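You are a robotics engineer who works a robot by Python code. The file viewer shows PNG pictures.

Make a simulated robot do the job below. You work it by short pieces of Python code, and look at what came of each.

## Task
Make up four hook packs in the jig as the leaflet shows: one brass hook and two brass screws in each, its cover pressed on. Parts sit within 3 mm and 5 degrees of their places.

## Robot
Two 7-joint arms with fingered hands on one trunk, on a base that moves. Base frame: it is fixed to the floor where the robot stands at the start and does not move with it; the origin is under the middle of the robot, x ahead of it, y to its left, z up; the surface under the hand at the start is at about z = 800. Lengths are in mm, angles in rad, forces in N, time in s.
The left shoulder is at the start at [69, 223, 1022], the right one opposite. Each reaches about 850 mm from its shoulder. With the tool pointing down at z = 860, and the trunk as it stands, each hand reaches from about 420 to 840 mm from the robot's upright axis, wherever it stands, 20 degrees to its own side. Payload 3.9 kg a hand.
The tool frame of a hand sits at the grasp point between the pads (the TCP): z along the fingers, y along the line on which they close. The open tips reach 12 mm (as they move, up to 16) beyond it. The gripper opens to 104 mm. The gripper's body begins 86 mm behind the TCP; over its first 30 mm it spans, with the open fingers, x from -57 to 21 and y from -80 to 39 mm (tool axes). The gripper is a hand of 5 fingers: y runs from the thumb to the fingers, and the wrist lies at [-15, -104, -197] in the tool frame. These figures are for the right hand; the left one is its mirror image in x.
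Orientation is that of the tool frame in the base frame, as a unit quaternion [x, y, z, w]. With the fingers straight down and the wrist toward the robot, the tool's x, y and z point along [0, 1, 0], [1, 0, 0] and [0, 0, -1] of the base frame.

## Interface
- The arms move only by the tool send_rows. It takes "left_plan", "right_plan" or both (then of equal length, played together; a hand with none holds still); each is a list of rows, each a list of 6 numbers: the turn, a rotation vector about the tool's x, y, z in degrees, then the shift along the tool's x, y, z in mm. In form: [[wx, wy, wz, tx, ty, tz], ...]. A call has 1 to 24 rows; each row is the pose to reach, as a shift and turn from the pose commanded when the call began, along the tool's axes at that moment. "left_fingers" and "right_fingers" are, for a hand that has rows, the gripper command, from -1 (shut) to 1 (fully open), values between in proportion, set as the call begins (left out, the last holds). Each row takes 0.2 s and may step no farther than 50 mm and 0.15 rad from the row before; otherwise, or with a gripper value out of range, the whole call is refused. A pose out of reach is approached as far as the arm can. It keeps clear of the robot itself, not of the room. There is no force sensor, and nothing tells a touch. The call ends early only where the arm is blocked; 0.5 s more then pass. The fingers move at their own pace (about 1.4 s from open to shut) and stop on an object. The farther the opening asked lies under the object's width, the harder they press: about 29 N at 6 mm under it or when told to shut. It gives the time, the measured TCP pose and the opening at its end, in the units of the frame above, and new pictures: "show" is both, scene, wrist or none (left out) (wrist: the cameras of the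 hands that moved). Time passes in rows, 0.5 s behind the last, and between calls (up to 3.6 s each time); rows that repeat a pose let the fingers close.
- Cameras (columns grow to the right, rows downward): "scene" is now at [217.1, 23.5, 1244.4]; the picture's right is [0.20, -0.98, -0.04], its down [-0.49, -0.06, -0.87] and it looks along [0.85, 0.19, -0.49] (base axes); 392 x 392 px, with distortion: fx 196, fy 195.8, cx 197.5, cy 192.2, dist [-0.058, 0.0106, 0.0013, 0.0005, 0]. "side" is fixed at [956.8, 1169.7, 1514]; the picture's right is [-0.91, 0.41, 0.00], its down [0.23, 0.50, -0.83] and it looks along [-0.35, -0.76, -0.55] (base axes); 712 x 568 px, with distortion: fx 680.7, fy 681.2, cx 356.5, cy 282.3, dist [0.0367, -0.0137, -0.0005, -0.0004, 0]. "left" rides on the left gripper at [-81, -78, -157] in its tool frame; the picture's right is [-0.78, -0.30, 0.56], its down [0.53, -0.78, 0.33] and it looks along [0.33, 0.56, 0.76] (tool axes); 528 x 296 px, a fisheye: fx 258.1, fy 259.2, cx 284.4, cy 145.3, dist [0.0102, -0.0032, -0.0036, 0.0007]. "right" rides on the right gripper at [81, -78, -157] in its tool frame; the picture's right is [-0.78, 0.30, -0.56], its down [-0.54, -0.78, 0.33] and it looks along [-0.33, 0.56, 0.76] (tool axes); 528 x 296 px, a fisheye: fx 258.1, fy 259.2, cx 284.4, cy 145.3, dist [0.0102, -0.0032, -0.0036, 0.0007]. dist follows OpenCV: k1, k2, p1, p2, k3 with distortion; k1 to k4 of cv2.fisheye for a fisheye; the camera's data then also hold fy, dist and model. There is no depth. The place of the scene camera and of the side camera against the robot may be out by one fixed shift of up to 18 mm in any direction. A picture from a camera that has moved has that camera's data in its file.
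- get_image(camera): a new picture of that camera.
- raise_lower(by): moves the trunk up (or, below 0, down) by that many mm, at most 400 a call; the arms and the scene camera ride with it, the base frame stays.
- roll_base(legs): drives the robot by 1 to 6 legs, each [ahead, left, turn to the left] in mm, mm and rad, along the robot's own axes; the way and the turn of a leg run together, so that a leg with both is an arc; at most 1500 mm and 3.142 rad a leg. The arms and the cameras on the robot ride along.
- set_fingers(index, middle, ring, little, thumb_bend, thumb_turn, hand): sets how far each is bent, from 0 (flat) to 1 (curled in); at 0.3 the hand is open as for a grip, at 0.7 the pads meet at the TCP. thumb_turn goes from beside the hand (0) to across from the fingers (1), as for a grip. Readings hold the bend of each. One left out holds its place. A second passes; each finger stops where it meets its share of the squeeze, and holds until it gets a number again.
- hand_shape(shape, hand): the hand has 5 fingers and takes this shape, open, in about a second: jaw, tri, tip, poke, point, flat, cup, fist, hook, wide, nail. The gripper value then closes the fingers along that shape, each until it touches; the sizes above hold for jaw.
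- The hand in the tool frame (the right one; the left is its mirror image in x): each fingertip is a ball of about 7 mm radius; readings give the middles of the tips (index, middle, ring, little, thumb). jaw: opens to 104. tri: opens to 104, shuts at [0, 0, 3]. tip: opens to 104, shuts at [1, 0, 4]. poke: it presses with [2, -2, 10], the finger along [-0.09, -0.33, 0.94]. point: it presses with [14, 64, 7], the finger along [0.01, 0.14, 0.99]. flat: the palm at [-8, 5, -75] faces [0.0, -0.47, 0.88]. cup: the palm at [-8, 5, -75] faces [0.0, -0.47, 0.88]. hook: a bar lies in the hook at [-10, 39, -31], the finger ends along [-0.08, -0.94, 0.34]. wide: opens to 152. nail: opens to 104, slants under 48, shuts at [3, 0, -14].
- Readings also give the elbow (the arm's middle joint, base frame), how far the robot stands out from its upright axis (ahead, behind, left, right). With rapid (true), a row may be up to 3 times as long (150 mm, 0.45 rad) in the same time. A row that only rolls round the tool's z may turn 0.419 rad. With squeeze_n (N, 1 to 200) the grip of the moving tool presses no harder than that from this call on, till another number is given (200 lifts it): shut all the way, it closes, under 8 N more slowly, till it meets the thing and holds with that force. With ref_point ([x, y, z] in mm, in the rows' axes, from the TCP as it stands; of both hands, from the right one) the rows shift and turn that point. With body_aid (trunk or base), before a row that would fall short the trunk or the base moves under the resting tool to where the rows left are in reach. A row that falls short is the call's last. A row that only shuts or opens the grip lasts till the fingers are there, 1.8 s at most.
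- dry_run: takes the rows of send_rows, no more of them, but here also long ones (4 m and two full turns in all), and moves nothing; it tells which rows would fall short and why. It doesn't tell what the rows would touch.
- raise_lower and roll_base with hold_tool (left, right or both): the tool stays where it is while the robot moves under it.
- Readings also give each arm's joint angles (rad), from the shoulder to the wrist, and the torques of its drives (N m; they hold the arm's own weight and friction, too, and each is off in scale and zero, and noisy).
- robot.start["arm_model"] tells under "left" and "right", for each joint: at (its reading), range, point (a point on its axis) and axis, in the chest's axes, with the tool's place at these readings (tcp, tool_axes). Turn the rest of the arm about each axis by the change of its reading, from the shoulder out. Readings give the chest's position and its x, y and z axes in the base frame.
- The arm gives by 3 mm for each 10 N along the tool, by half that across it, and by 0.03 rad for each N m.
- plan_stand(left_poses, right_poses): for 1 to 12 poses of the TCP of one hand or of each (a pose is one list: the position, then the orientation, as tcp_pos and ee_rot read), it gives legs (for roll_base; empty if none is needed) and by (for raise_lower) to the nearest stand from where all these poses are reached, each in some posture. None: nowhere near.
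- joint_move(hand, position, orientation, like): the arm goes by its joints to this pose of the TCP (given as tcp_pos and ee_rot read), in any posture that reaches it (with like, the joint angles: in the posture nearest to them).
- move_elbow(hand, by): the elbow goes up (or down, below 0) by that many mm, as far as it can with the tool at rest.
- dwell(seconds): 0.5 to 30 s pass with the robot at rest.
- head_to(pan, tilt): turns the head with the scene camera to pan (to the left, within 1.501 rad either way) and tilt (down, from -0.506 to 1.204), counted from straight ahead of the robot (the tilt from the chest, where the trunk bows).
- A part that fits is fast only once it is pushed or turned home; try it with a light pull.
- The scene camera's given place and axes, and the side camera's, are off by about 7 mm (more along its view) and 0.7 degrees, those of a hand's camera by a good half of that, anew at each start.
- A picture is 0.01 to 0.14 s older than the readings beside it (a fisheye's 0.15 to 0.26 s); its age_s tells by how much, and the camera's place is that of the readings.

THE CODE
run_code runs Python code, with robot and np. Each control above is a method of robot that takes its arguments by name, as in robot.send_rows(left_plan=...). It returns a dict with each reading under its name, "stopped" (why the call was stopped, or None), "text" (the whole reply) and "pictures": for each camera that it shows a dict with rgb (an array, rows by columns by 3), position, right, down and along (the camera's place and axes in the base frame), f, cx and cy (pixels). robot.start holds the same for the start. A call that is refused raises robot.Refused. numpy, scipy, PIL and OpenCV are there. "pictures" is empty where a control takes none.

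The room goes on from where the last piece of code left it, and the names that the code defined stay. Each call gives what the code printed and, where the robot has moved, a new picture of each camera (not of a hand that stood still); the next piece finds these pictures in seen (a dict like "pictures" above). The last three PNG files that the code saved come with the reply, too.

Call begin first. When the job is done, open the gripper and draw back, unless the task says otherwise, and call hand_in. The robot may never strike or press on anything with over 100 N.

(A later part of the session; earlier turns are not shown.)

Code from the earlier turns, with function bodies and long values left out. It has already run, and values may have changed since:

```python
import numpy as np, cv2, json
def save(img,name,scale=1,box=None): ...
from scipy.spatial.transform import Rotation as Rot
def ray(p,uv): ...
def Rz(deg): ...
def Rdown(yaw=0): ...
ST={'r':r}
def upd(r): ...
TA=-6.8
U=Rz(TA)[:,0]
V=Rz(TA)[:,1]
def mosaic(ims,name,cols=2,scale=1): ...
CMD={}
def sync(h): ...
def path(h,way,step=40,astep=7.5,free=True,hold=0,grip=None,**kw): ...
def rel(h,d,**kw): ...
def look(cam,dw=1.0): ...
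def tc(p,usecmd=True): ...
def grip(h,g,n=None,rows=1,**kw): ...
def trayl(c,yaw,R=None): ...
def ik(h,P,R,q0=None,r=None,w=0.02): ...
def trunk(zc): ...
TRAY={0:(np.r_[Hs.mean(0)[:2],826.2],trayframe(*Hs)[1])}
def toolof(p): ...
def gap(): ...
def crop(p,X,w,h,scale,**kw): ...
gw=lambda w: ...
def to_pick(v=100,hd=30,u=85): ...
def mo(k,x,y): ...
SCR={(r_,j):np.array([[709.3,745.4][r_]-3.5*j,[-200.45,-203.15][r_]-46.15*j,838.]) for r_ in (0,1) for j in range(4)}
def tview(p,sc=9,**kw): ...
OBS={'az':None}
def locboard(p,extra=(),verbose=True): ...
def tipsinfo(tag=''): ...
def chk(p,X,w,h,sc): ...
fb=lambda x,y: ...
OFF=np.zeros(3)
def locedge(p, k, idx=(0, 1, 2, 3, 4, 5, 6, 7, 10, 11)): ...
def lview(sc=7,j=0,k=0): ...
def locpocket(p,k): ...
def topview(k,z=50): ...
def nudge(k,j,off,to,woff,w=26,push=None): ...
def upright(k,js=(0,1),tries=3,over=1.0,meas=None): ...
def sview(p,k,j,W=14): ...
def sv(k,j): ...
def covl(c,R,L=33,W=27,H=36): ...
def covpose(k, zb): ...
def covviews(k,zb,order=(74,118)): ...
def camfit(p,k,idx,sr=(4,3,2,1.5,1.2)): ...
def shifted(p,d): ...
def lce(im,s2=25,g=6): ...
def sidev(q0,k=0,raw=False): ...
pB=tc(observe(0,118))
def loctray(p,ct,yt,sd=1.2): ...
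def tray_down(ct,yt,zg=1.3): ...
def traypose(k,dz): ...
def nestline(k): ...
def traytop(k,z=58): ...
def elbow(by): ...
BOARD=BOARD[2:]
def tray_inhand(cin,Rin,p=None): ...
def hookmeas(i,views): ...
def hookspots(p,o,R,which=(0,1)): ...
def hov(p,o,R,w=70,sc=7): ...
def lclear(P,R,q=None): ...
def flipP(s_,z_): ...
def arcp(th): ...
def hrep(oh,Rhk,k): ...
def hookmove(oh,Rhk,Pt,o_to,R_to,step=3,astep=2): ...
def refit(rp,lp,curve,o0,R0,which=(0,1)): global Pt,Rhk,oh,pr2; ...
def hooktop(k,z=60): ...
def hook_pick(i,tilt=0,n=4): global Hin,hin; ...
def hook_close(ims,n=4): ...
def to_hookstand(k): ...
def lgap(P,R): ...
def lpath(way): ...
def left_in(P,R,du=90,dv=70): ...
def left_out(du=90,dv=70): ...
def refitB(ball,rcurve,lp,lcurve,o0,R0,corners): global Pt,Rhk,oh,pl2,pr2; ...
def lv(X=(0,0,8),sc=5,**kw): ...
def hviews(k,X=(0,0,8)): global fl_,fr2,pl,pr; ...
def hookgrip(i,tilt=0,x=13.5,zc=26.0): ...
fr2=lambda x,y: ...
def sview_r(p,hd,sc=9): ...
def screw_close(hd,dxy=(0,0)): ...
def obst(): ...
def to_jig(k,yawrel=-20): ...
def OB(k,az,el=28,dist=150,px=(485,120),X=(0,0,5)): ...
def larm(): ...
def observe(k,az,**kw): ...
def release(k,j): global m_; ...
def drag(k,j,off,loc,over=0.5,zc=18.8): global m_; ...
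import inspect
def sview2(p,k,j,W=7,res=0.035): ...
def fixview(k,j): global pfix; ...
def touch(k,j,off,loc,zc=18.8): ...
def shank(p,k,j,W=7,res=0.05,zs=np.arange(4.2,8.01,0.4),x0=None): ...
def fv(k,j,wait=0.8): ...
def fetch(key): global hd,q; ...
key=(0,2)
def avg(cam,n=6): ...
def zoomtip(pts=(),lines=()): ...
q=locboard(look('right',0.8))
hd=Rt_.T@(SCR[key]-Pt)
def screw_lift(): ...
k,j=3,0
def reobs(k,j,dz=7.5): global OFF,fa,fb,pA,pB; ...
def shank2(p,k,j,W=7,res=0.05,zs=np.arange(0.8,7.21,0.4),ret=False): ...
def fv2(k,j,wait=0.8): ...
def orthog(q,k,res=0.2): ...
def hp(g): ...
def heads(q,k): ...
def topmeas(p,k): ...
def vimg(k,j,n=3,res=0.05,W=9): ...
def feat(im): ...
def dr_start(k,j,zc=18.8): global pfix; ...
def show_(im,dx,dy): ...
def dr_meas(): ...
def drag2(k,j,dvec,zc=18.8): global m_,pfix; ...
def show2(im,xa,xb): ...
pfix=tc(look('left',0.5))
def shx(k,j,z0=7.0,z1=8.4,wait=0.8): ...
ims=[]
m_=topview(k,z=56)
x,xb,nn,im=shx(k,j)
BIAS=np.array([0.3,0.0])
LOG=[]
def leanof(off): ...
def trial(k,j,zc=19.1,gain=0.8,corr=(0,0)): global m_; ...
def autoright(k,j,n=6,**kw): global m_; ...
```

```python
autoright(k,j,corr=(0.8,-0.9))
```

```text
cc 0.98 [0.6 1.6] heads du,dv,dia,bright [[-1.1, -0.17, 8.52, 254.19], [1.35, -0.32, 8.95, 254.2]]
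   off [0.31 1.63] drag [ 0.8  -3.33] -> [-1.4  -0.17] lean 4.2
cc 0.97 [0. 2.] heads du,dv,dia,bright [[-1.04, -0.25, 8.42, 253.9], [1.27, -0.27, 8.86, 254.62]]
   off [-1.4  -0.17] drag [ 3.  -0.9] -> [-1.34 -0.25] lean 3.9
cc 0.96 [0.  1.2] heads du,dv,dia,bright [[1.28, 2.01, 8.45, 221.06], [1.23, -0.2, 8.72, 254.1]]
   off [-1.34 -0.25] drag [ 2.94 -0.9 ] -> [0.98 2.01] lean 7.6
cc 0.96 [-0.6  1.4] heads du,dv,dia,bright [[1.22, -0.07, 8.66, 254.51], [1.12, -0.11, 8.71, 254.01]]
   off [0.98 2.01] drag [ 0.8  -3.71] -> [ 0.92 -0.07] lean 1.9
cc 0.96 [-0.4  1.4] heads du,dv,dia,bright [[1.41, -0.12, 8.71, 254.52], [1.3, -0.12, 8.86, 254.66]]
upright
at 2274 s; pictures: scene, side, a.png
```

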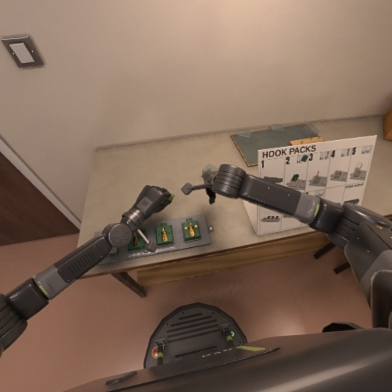

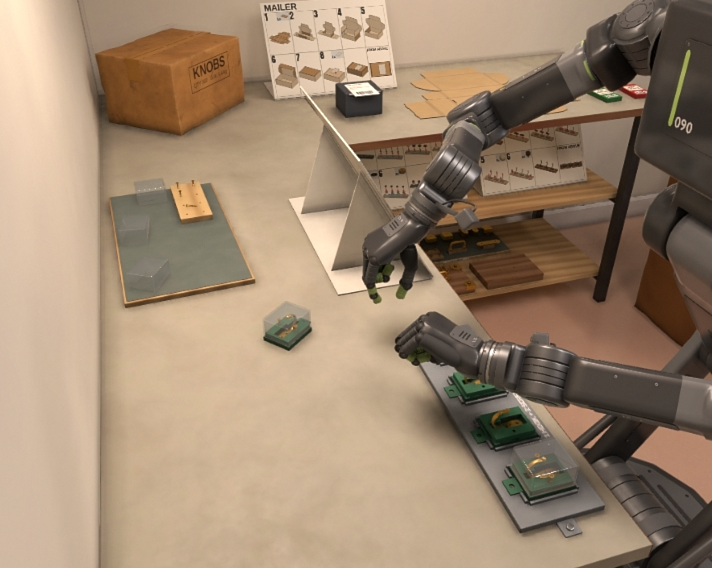

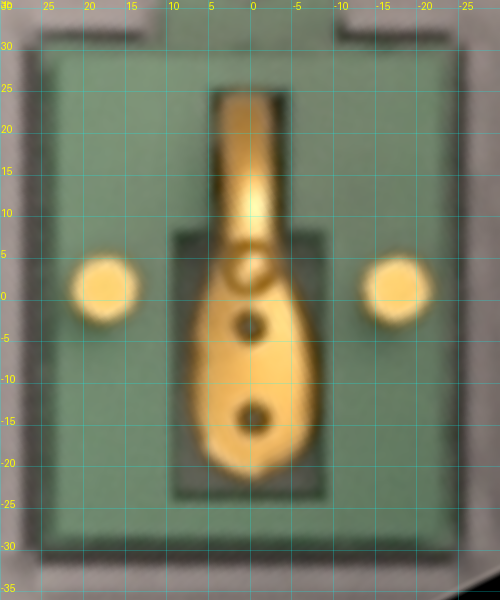

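```python
def sidecheck(k,js=(0,1)):
    global pfix
    ims=[]
    for az in ((118,74) if OBS['az']>90 else (74,118)):
        if OBS['az']!=az: observe(k,az)
        look('left',0.5); pfix=tc(avg('left',3))
        for j_ in js: ims.append(sview2(pfix,k,j_,res=0.045))
    mosaic(ims,'a.png',4)
sidecheck(k)
```

```text
obs 74 gap 19 arm 29 tclear 151
at 2279 s; pictures: scene, left, side, a.png
```

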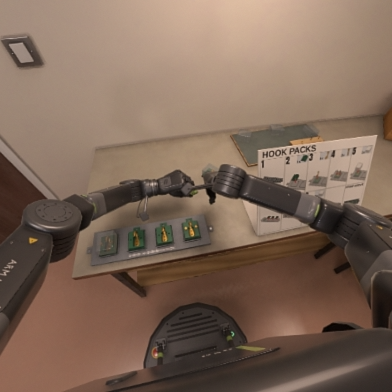

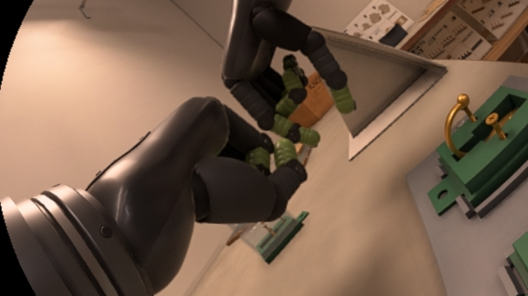

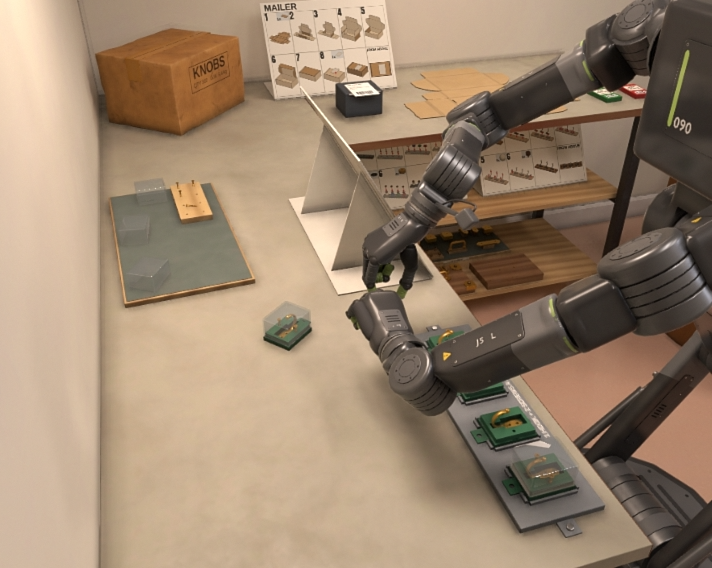

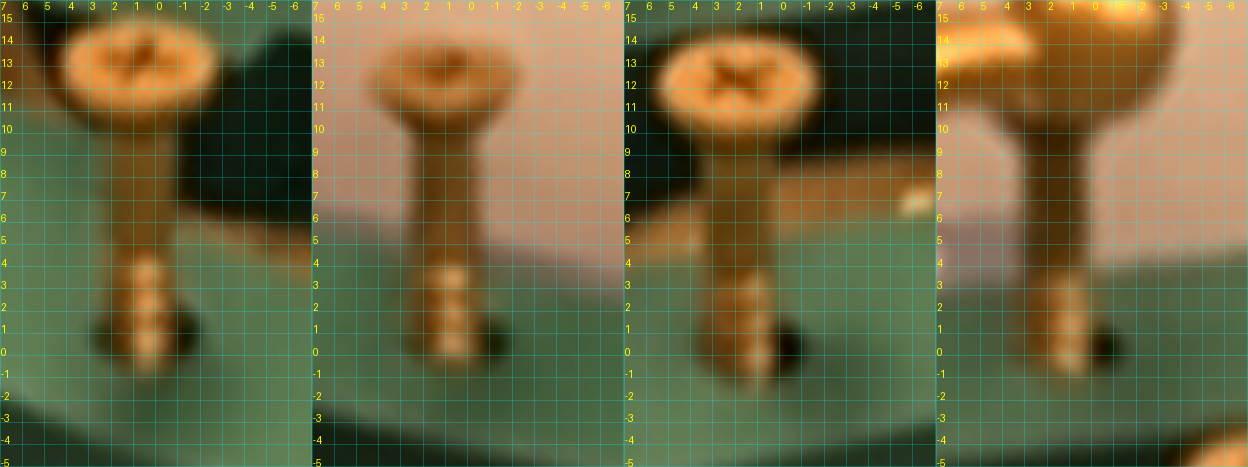

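```python
BIAS=np.array([0.5,0.0])
def left_enter(k):
    P118,R118=OB(k,118); Pf=P118+V*170+U*60+[0,0,210]
    lpath([(Pf,R118)]); qn=ST['r']['left_joint angles']; print('left joints',qn)
    if qn[6]>1.0 or qn[4]<0.3:
        qq,e_=ik('left',Pf,R118,q0=[1.7,0.96,-2.1,1.7,1.35,0.36,0.0])
        r_=upd(robot.joint_move(hand='left',position=list(map(float,Pf)),orientation=list(map(float,Rot.from_matrix(R118).as_quat())),like=list(map(float,qq)))); sync('left'); print('flipped to',r_['left_joint angles'])
    OBS['az']=None
def hover_screw(k,j):
    to_jig(k); Hk=trayl(*TRAY[k])[1][j]
    path('right',[(Hk+[0,-10,110],Rdown(TA)),(Hk+[0,0,31],None)],step=25)
    left_enter(k); reobs(k,j); tipsinfo('')
observe(k,118); key=(1,2); fetch(key)
```

```text
left elbow up 1118.1
obs 118 gap 25 arm 29 tclear 131
path gap 106 lclear 28 table 62
gap 140 tclear 258 lclear 149
Traceback (most recent call last):
  File "code263", line 13, in <module>
    observe(k,118); key=(1,2); fetch(key)
                               ~~~~~^^^^^
  File "code228", line 4, in fetch
    to_pick(30); grip('right',gw(15),n=3); move('right',[730,SCR[key][1]+20,1060],Rdown(-5)); elbow_up()
    ~~~~~~~^^^^
  File "code74", line 17, in to_pick
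    assert CMD['right'][0][2]>1130
           ^^^^^^^^^^^^^^^^^^^^^^^
AssertionError
at 2292 s; pictures: scene, right, left, side
```

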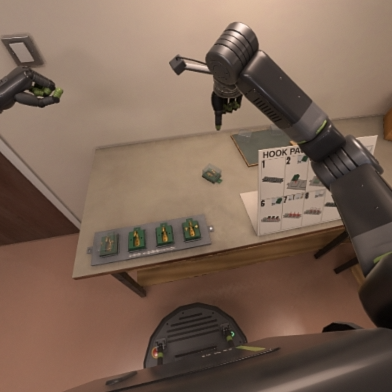

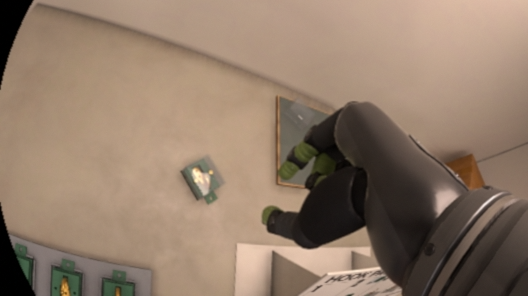

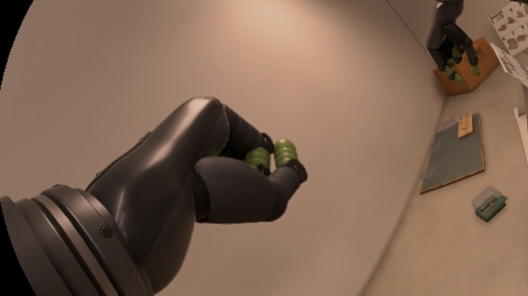

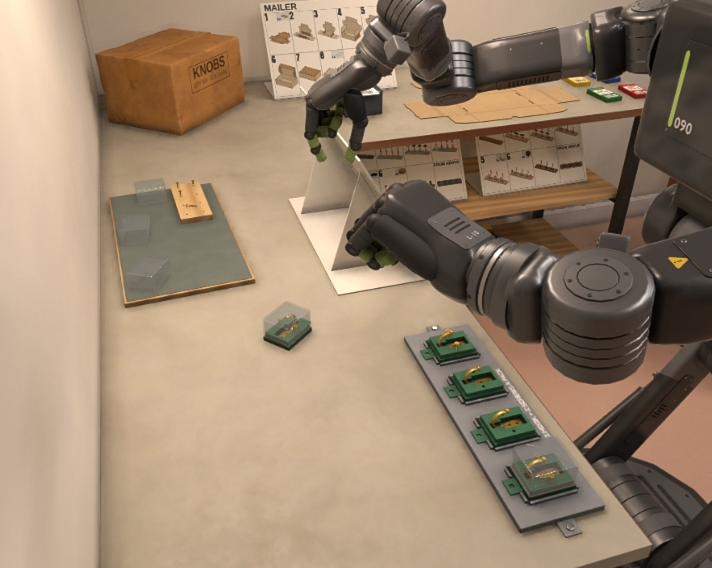

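```python
print(ST['r']['chest position'],CMD['right'][0])
src=inspect.getsource(to_pick).replace('if zc<1240','if zc<1262'); exec(src)
trunk(1270); print(CMD['right'][0]); fetch(key)
```

```text
[36.9, 538.0, 1241.4] [ 598.61  292.34 1126.51]
[ 599.9  292.  1153.9]
loc 5 [-0.2  -0.09  0.08] sd [0.12 0.08 0.38] [ 0.1 -0.6  0.7 -1.   0.6  0.6 -0.4  0.5 -1.4  0.4]
loc 5 [-0.26  0.04 -0.75] sd [0.11 0.07 0.31] [-0.  -0.4  0.7 -0.3  0.8  0.2 -0.3  0.1 -1.7  0.5]
err [-0.05  0.24 -0.27]
[ 0.27  0.37 -0.77] [231. 150. 191.]
at 2312 s; pictures: scene, right, left, side, a.png
```

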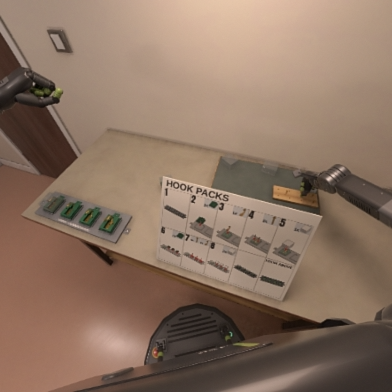

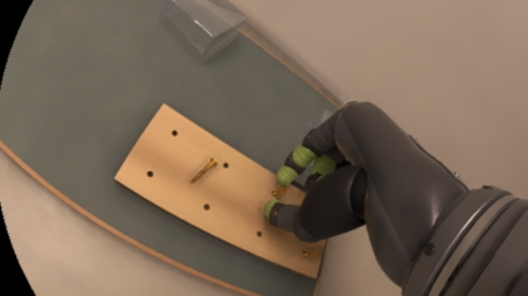

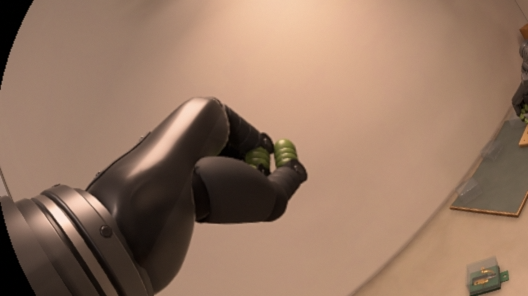

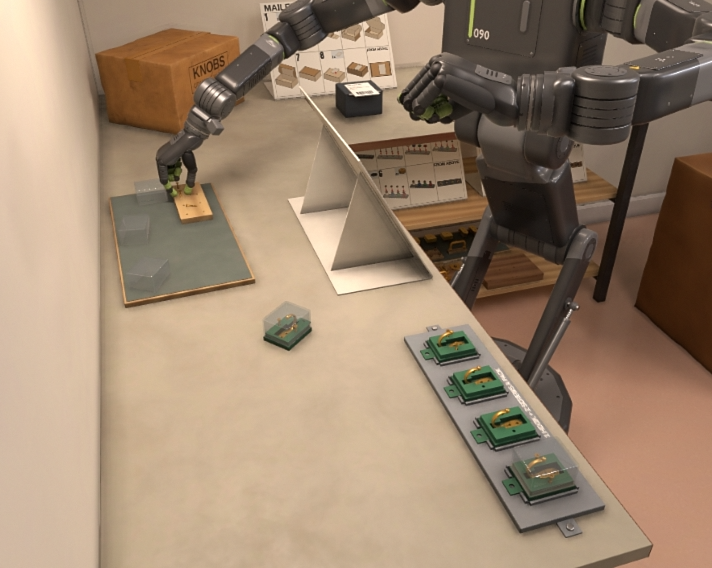

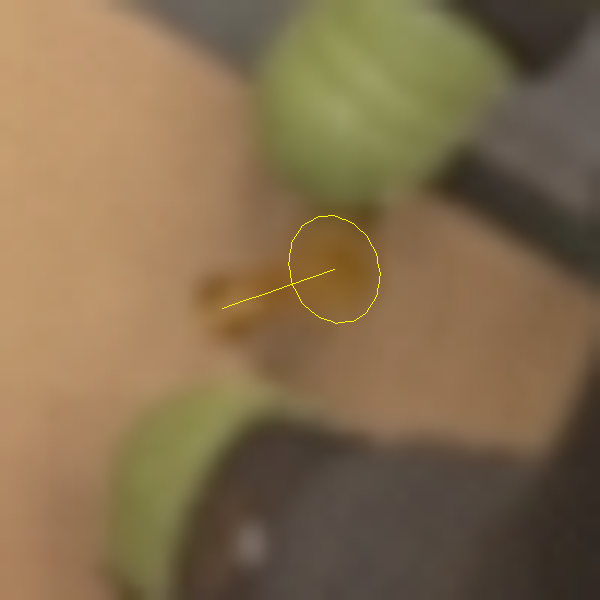

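```python
def centre_shut(dv):
    global hd,q
    R=CMD['right'][1]; want=hd-np.array(dv); rel('right',R@np.array(dv),step=0.6)
    for it in range(3):
        q=locboard(look('right',0.8)); Pt,Rt_=toolof(q); hd=Rt_.T@(SCR[key]-Pt); e=hd-want; print(hd,e)
        if abs(e[0])<0.35 and np.abs(e).max()<0.7 or it==2: break
        rel('right',R@e*0.9,step=0.6)
    ims=[sview_r(avg('right',3),hd,12)]
    grip('right',gw(1.0),n=3); ims.append(tview(look('right',0.7),12)); tipsinfo('shut'); mosaic(ims,'a.png',2)
centre_shut([-1.1,0.5,-0.5])
```

```text
loc 5 [-0.18  0.04 -0.23] sd [0.11 0.07 0.28] [ 0.3 -0.7  0.5 -0.3  0.3 -0.1 -0.5  0.7 -0.8  0.5]
[ 1.55 -0.08 -0.39] [ 0.18  0.05 -0.12]
shut 2315.1 w 0.0 idx [1.2 5.8 4.2] th [ 0.1 -7.1  3.4] d 13.0
at 2315 s; pictures: scene, right, side, a.png
```

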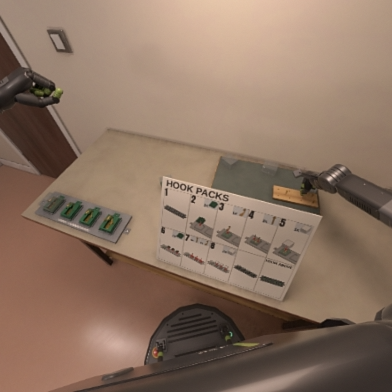

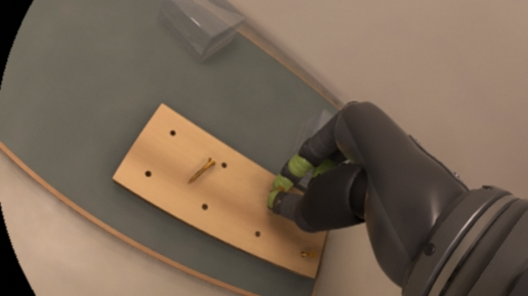

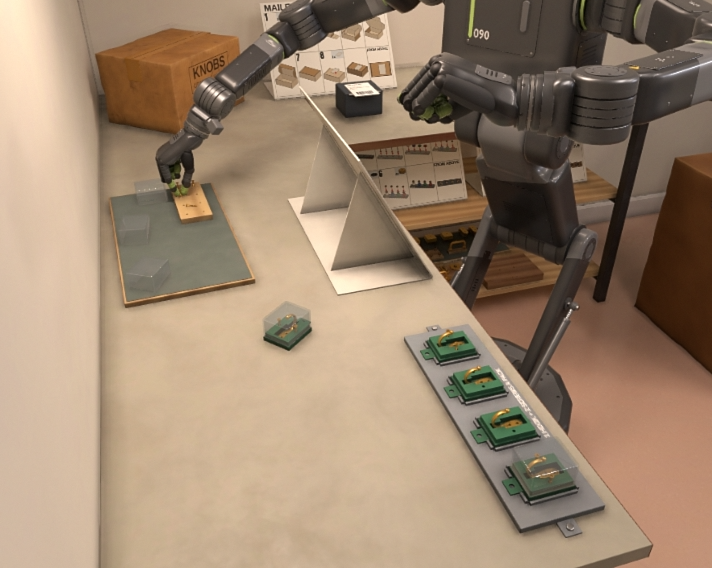

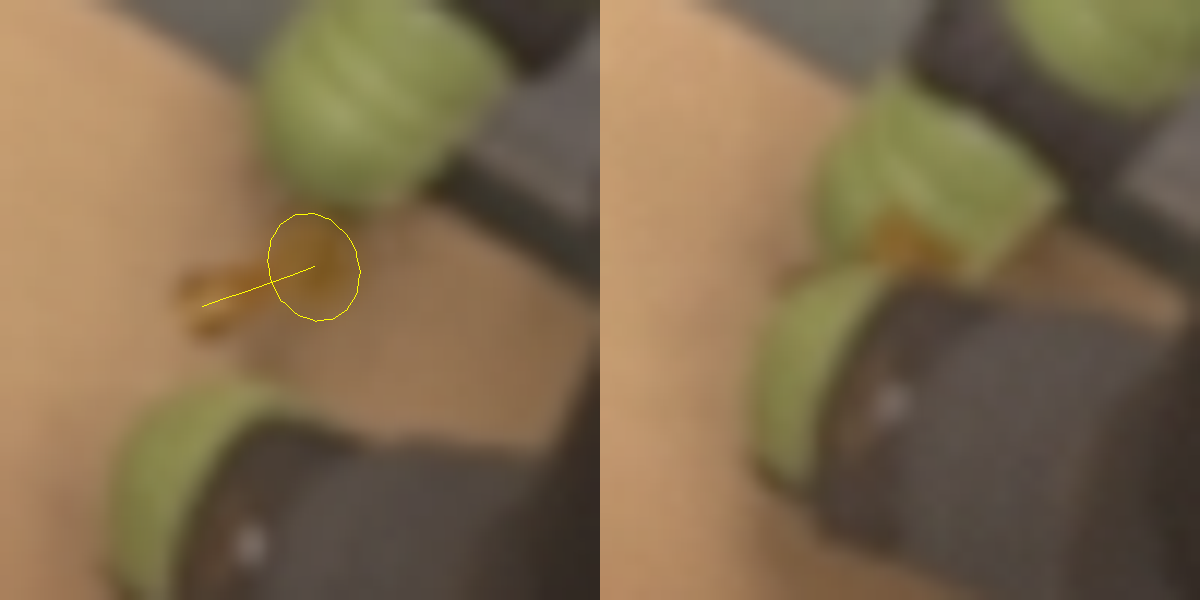

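```python
def reopen():
    global q,hd
    grip('right',gw(15),n=3); q=locboard(look('right',0.8)); Pt,Rt_=toolof(q); hd=Rt_.T@(SCR[key]-Pt); print(hd); save(sview_r(avg('right',4),hd,12),'a.png')
reopen()
```

```text
loc 5 [ 0.01 -0.09 -0.04] sd [0.11 0.07 0.28] [ 0.4 -0.7  0.5 -0.2  0.2 -0.3 -0.3  0.8 -0.7  0.6]
[ 1.49 -0.07 -0.37]
at 2317 s; pictures: scene, right, side, a.png
```

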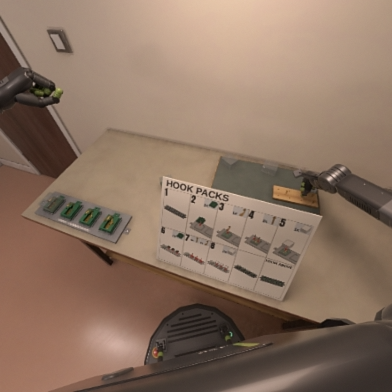

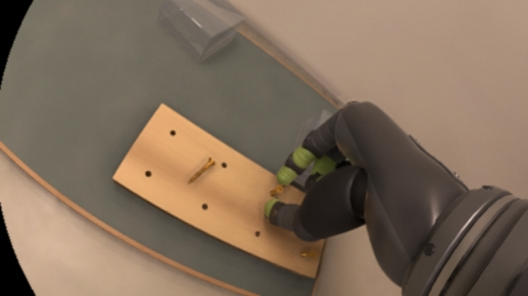

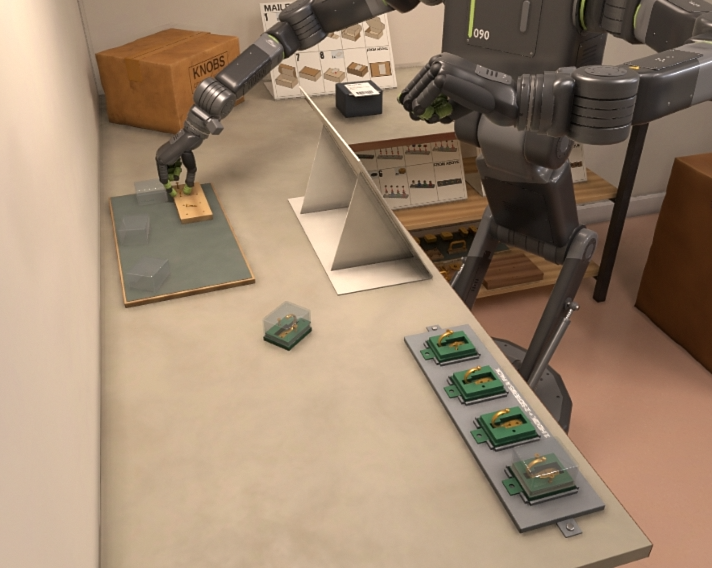

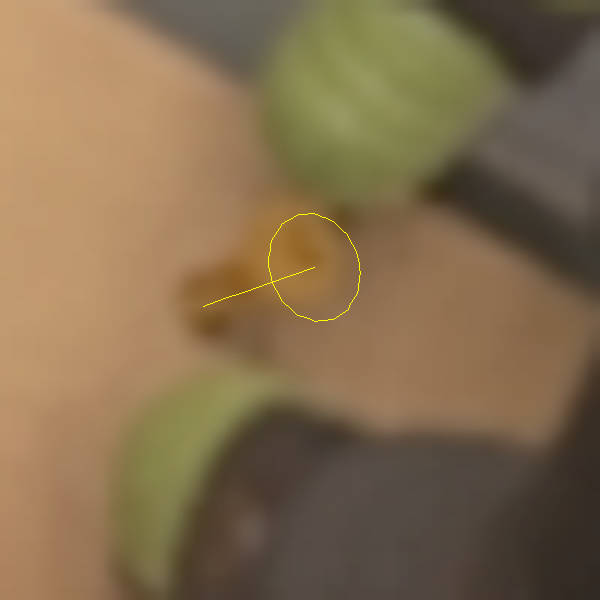

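```python
centre_shut([2.4,0.4,0.0])
```

```text
loc 5 [0.02 0.2  0.11] sd [0.1  0.07 0.31] [-0.1 -0.9  0.5 -0.5  0.8  0.7 -0.2  0.3 -1.3  0.4]
[-0.39 -0.43 -0.15] [0.51 0.04 0.22]
loc 5 [-0.46 -0.16 -0.01] sd [0.11 0.08 0.31] [-0.1 -0.8  0.8 -0.6  0.4  0.6  0.   0.5 -1.6  0.3]
[-1.03 -0.28 -0.78] [-0.12  0.19 -0.41]
shut 2322.2 w 0.1 idx [2.1 5.9 4.8] th [-0.2 -7.3  2.9] d 13.5
at 2322 s; pictures: scene, right, side, a.png
```

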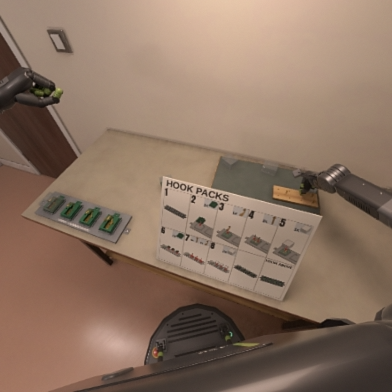

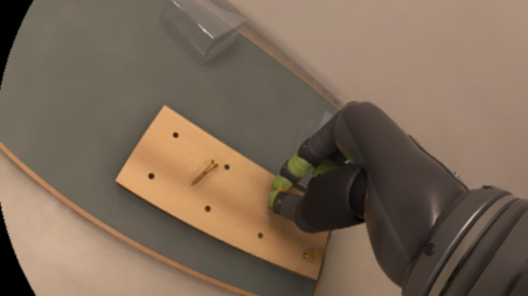

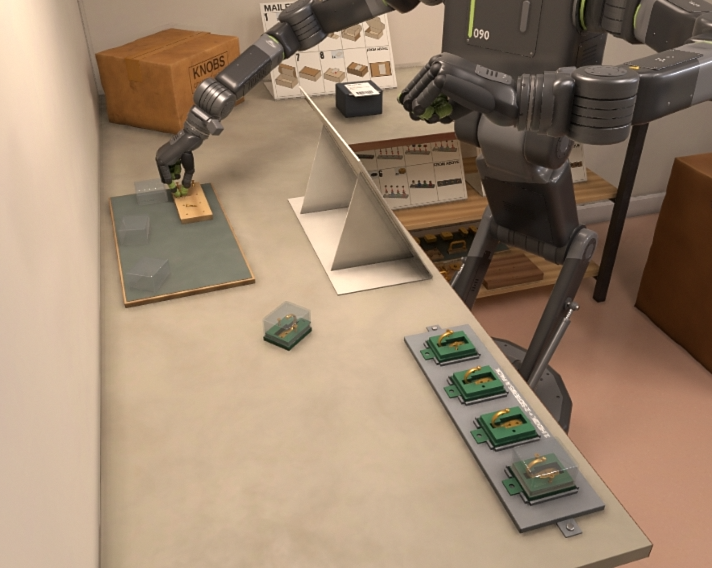

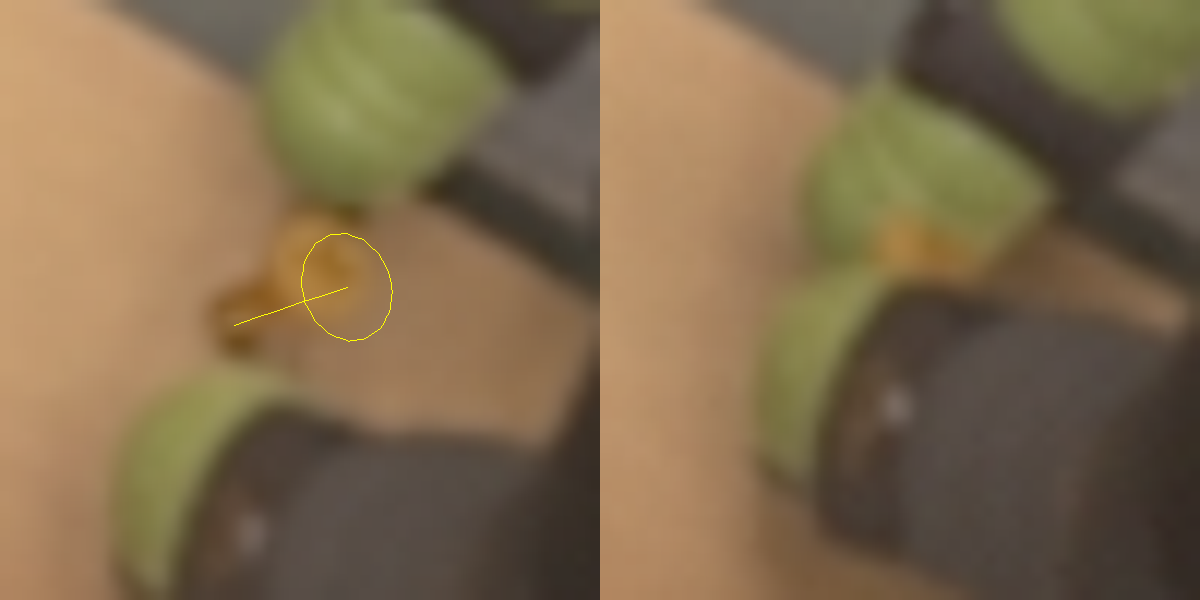

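```python
reopen()
```

```text
loc 5 [-0.43 -0.18 -0.01] sd [0.11 0.08 0.32] [-0.  -1.   0.6 -0.7  0.5  0.8 -0.1  0.6 -1.7  0.3]
[-1.01 -0.31 -0.74]
at 2325 s; pictures: scene, right, side, a.png
```

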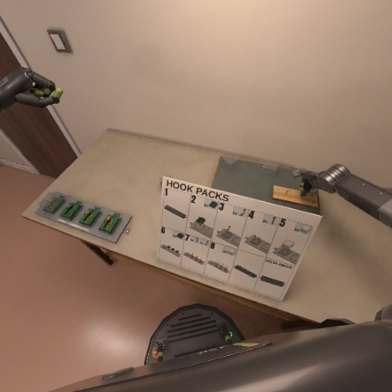

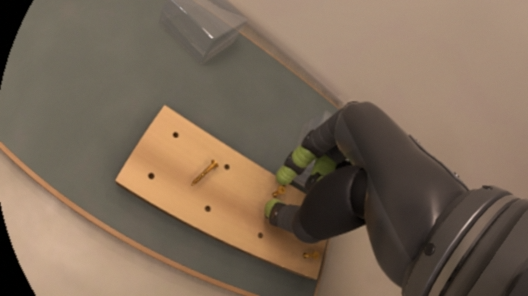

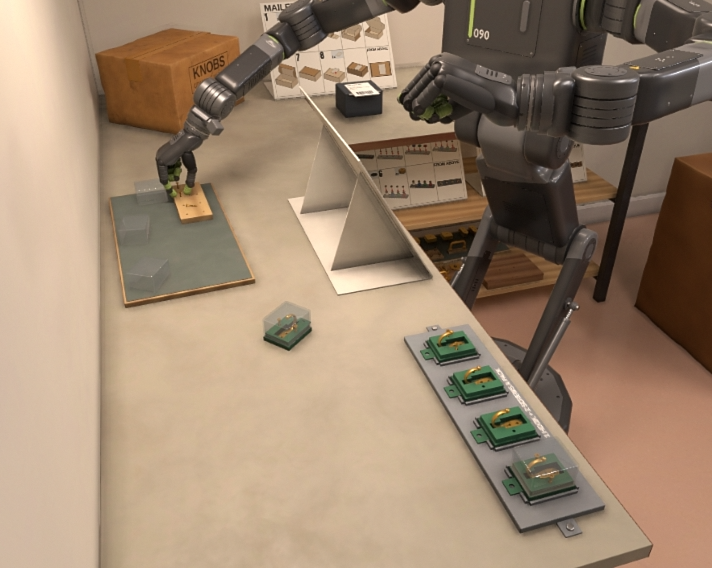

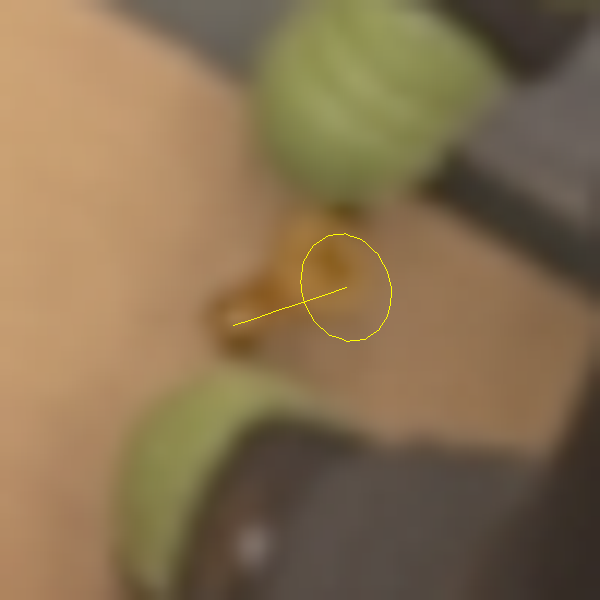

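```python
centre_shut([0.7,1.0,-0.5])
```

```text
loc 5 [ 0.1  -0.06 -0.46] sd [0.11 0.08 0.35] [ 0.1 -0.9  0.5 -0.9  0.9  1.2 -0.3  0.9 -2.1 -0. ]
[-1.99 -1.06 -0.03] [-0.28  0.25  0.21]
shut 2327.9 w 0.0 idx [1.6 5.1 3.9] th [-0.6 -8.3  2.9] d 13.6
at 2328 s; pictures: scene, right, side, a.png
```

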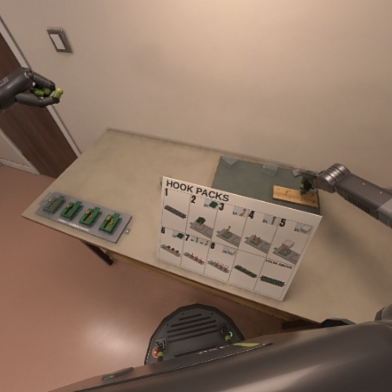

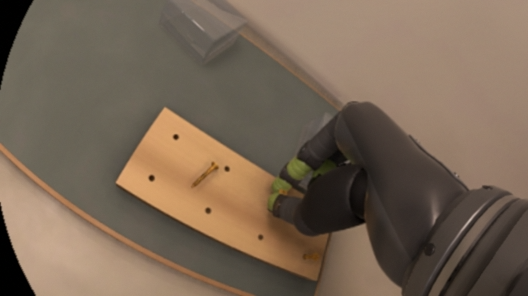

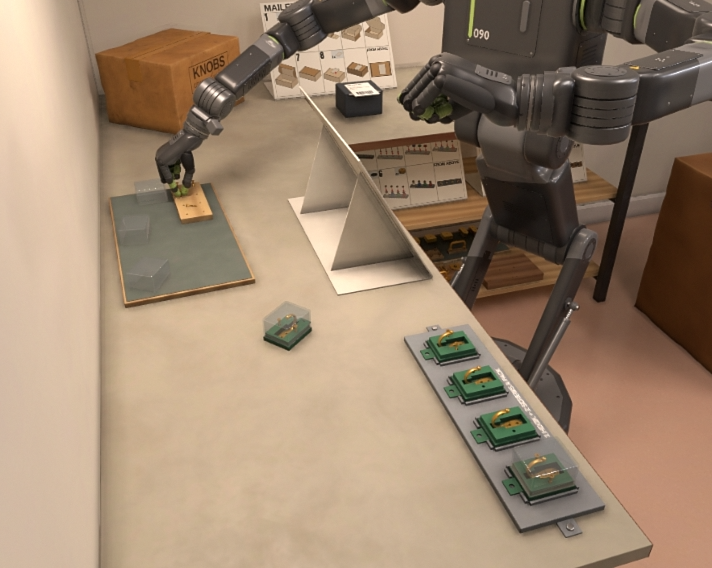

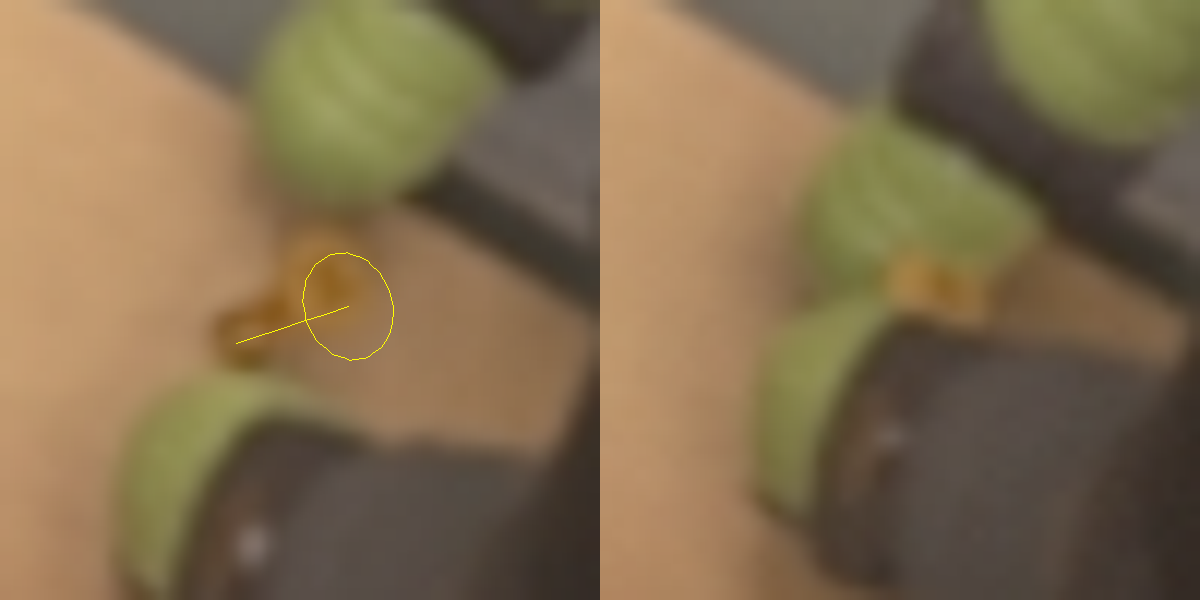

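```python
screw_lift()
```

```text
+3 2329.3 w 0.0 idx [1.4 3.9 3.5] th [  0.3 -11.4   3.7] d 15.3
+3 2330.8 w 0.0 idx [1.4 3.9 3.5] th [  0.3 -11.4   3.7] d 15.3
+8 2333.2 w 0.0 idx [2.4 1.9 3.7] th [  0.3 -11.4   3.7] d 13.5
+14 2335.0 w 0.0 idx [2.4 1.9 3.7] th [  0.3 -10.7   3.5] d 12.8
at 2335 s; pictures: scene, right, side, a.png
```

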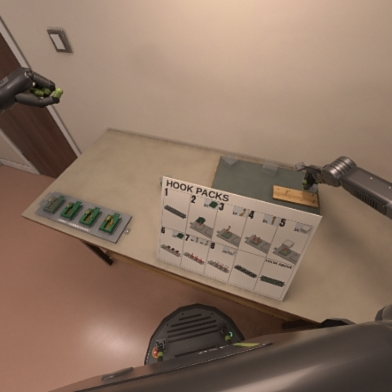

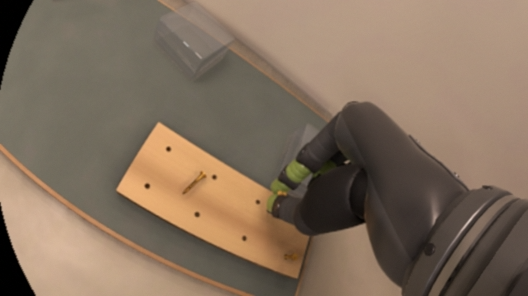

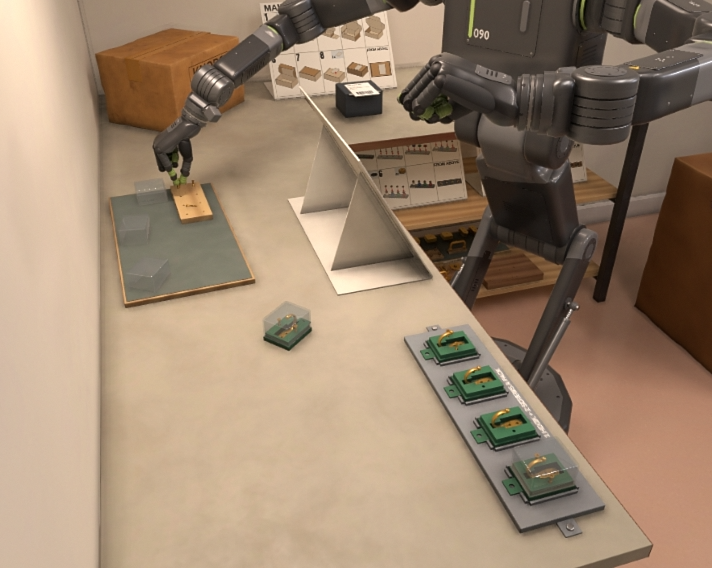

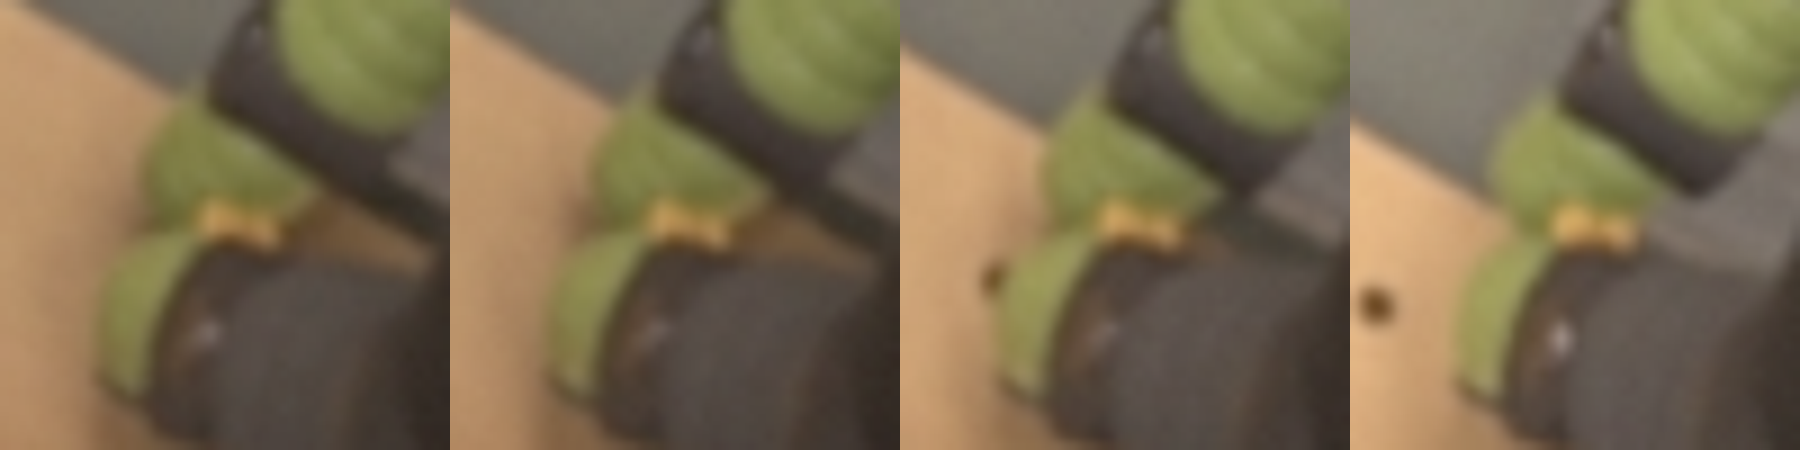

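```python
BOARD.append(SCR[key]-[0,0,14]); ims=[]
for i in range(3):
    ims.append(tview(look('right',4))); tipsinfo('')
rel('right',[0,0,15],step=5); ims.append(tview(look('right',1))); tipsinfo('')
mosaic(ims+[crop(avg('side',4),CMD['right'][0]-[0,0,10],22,22,20)[0]],'a.png',5)
```

```text
2339.0 w 0.0 idx [2.4 1.9 3.7] th [  0.3 -10.7   3.5] d 12.8
 2343.0 w 0.0 idx [2.4 1.9 3.7] th [  0.3 -10.7   3.5] d 12.8
 2347.0 w 0.0 idx [2.4 1.9 3.7] th [  0.3 -10.7   3.5] d 12.8
 2349.0 w 0.0 idx [2.4 1.9 3.7] th [ -0.1 -10.5   2.8] d 12.7
at 2349 s; pictures: scene, right, side
```

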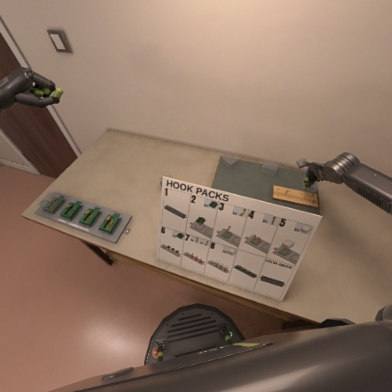

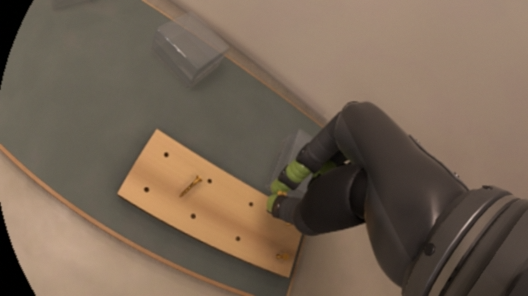

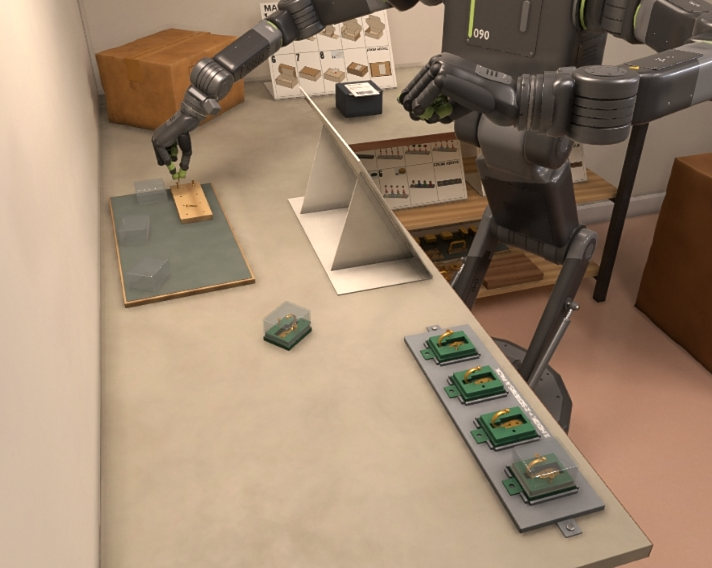

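```python
mosaic([ims[0],ims[-1],crop(avg('side',4),CMD['right'][0]-[0,0,10],22,22,20)[0]],'b.png',3)
```

```text
at 2349 s; pictures: b.png
```

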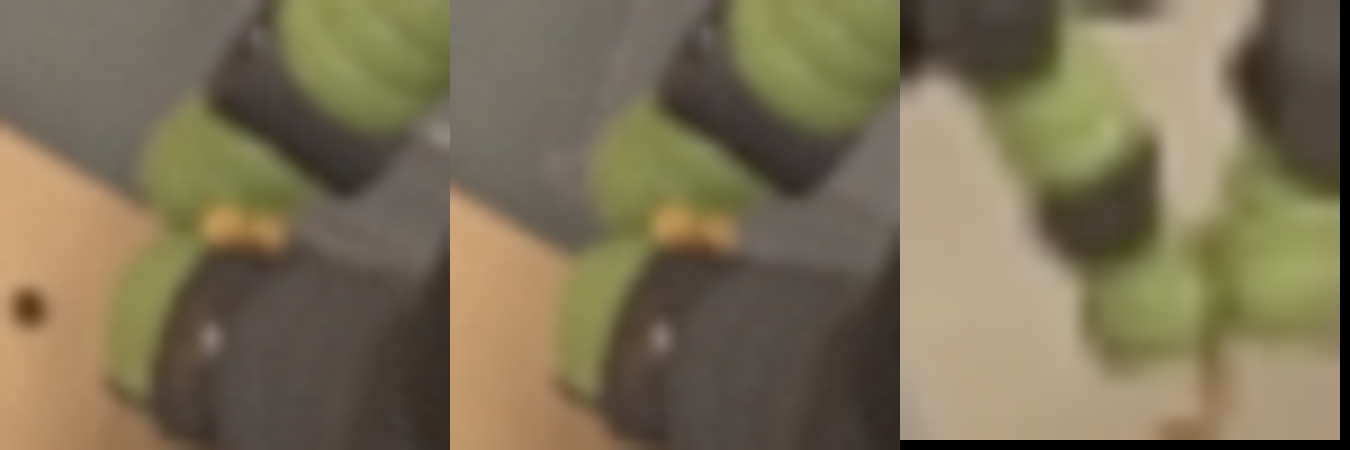

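```python
k,j=2,1; hover_screw(k,j)
```

```text
path gap 197 lclear 244 table 265
gap 197 tclear 349 lclear 244
left joints [1.129, 1.007, -1.278, 1.689, -0.374, 0.129, 1.489]
flipped to [1.649, 0.99, -1.993, 1.691, 1.26, 0.298, 0.086]
left elbow up 1177.0
obs 118 gap 56 arm 21 tclear 131
[1.258, 0.48, -2.162, 1.529, 1.955, 0.775, -0.721]
loc left 1 [-0.01 -0.01  0.01] [ 0. -0.]
loc 2 [-0.02  0.07  0.29] [ 0.4  0.5 -0.  -0. ]
left elbow up 1172.0
obs 74 gap 34 arm 24 tclear 149
loc 2 [-0.09 -0.14  0.32] [ 0.4 -0.6 -0.   0.1]
[1.22, -0.023, -2.426, 0.508, 0.883, 1.141, 0.668]
 2383.9 w 0.0 idx [2.4 1.9 3.7] th [ -0.4 -11.3   3.4] d 13.5
at 2384 s; pictures: scene, right, left, side, a.png
```

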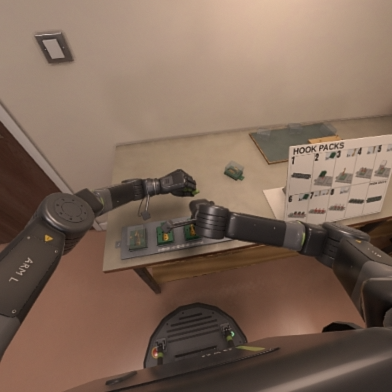

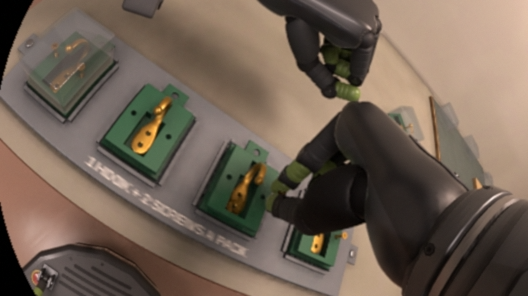

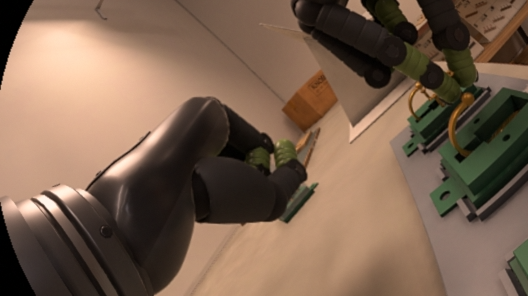

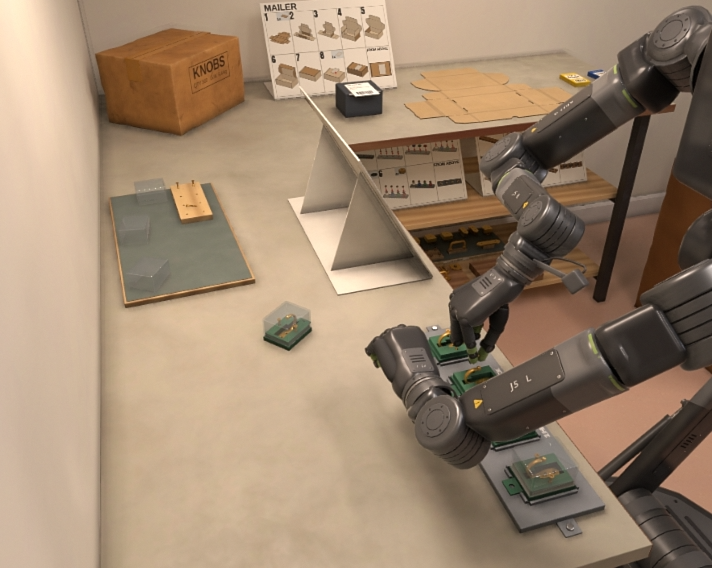

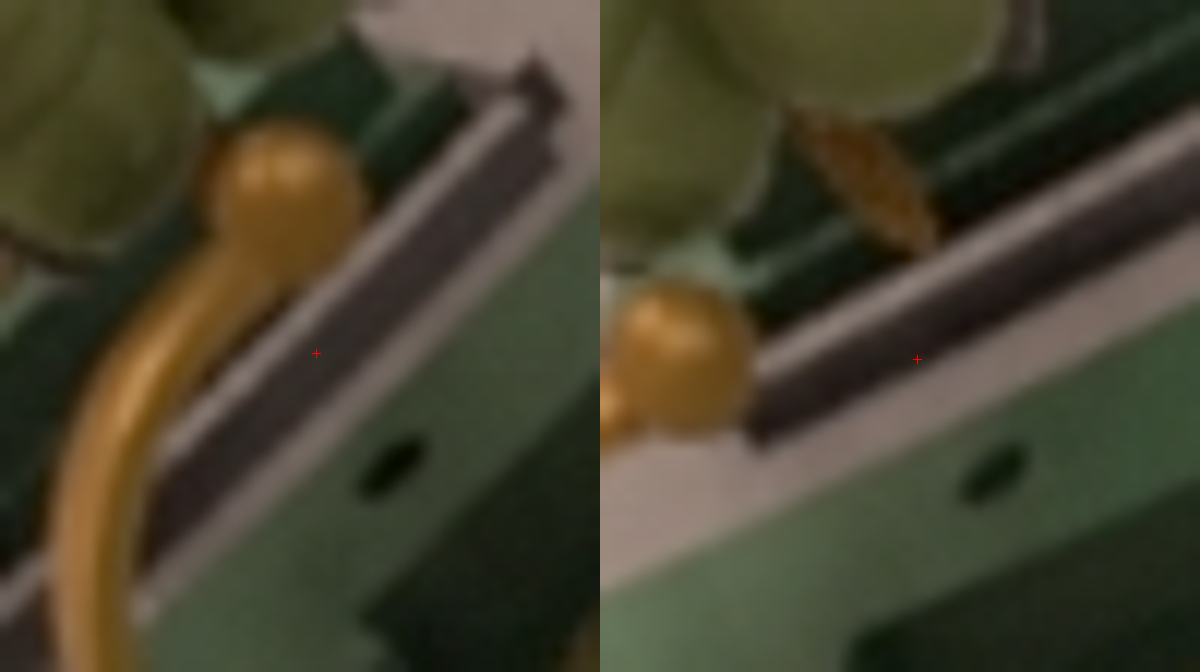

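```python
Hk=trayl(*TRAY[k])[1][j]; Rt=Rz(TRAY[k][1]); P,R=CMD['right']
o=pB['position']; dr=np.ravel(ray(pB,fb(932,250)))[-3:]
for v_ in (0,-3,-6,-9):
    lam=(v_-(o-Hk)@Rt[:,1])/(dr@Rt[:,1]); X=o+lam*dr; print(v_,Rt.T@(X-Hk),'tool',R.T@(X+OFF-P))
```

```text
0 [-4.13  0.   12.15] tool [-0.23 -4.46 18.56]
-3 [-2.85 -3.   10.7 ] tool [-3.23 -3.18 20.02]
-6 [-1.57 -6.    9.24] tool [-6.23 -1.9  21.48]
-9 [-0.29 -9.    7.79] tool [-9.23 -0.62 22.94]
at 2384 s; pictures: none, as the robot has not moved
```

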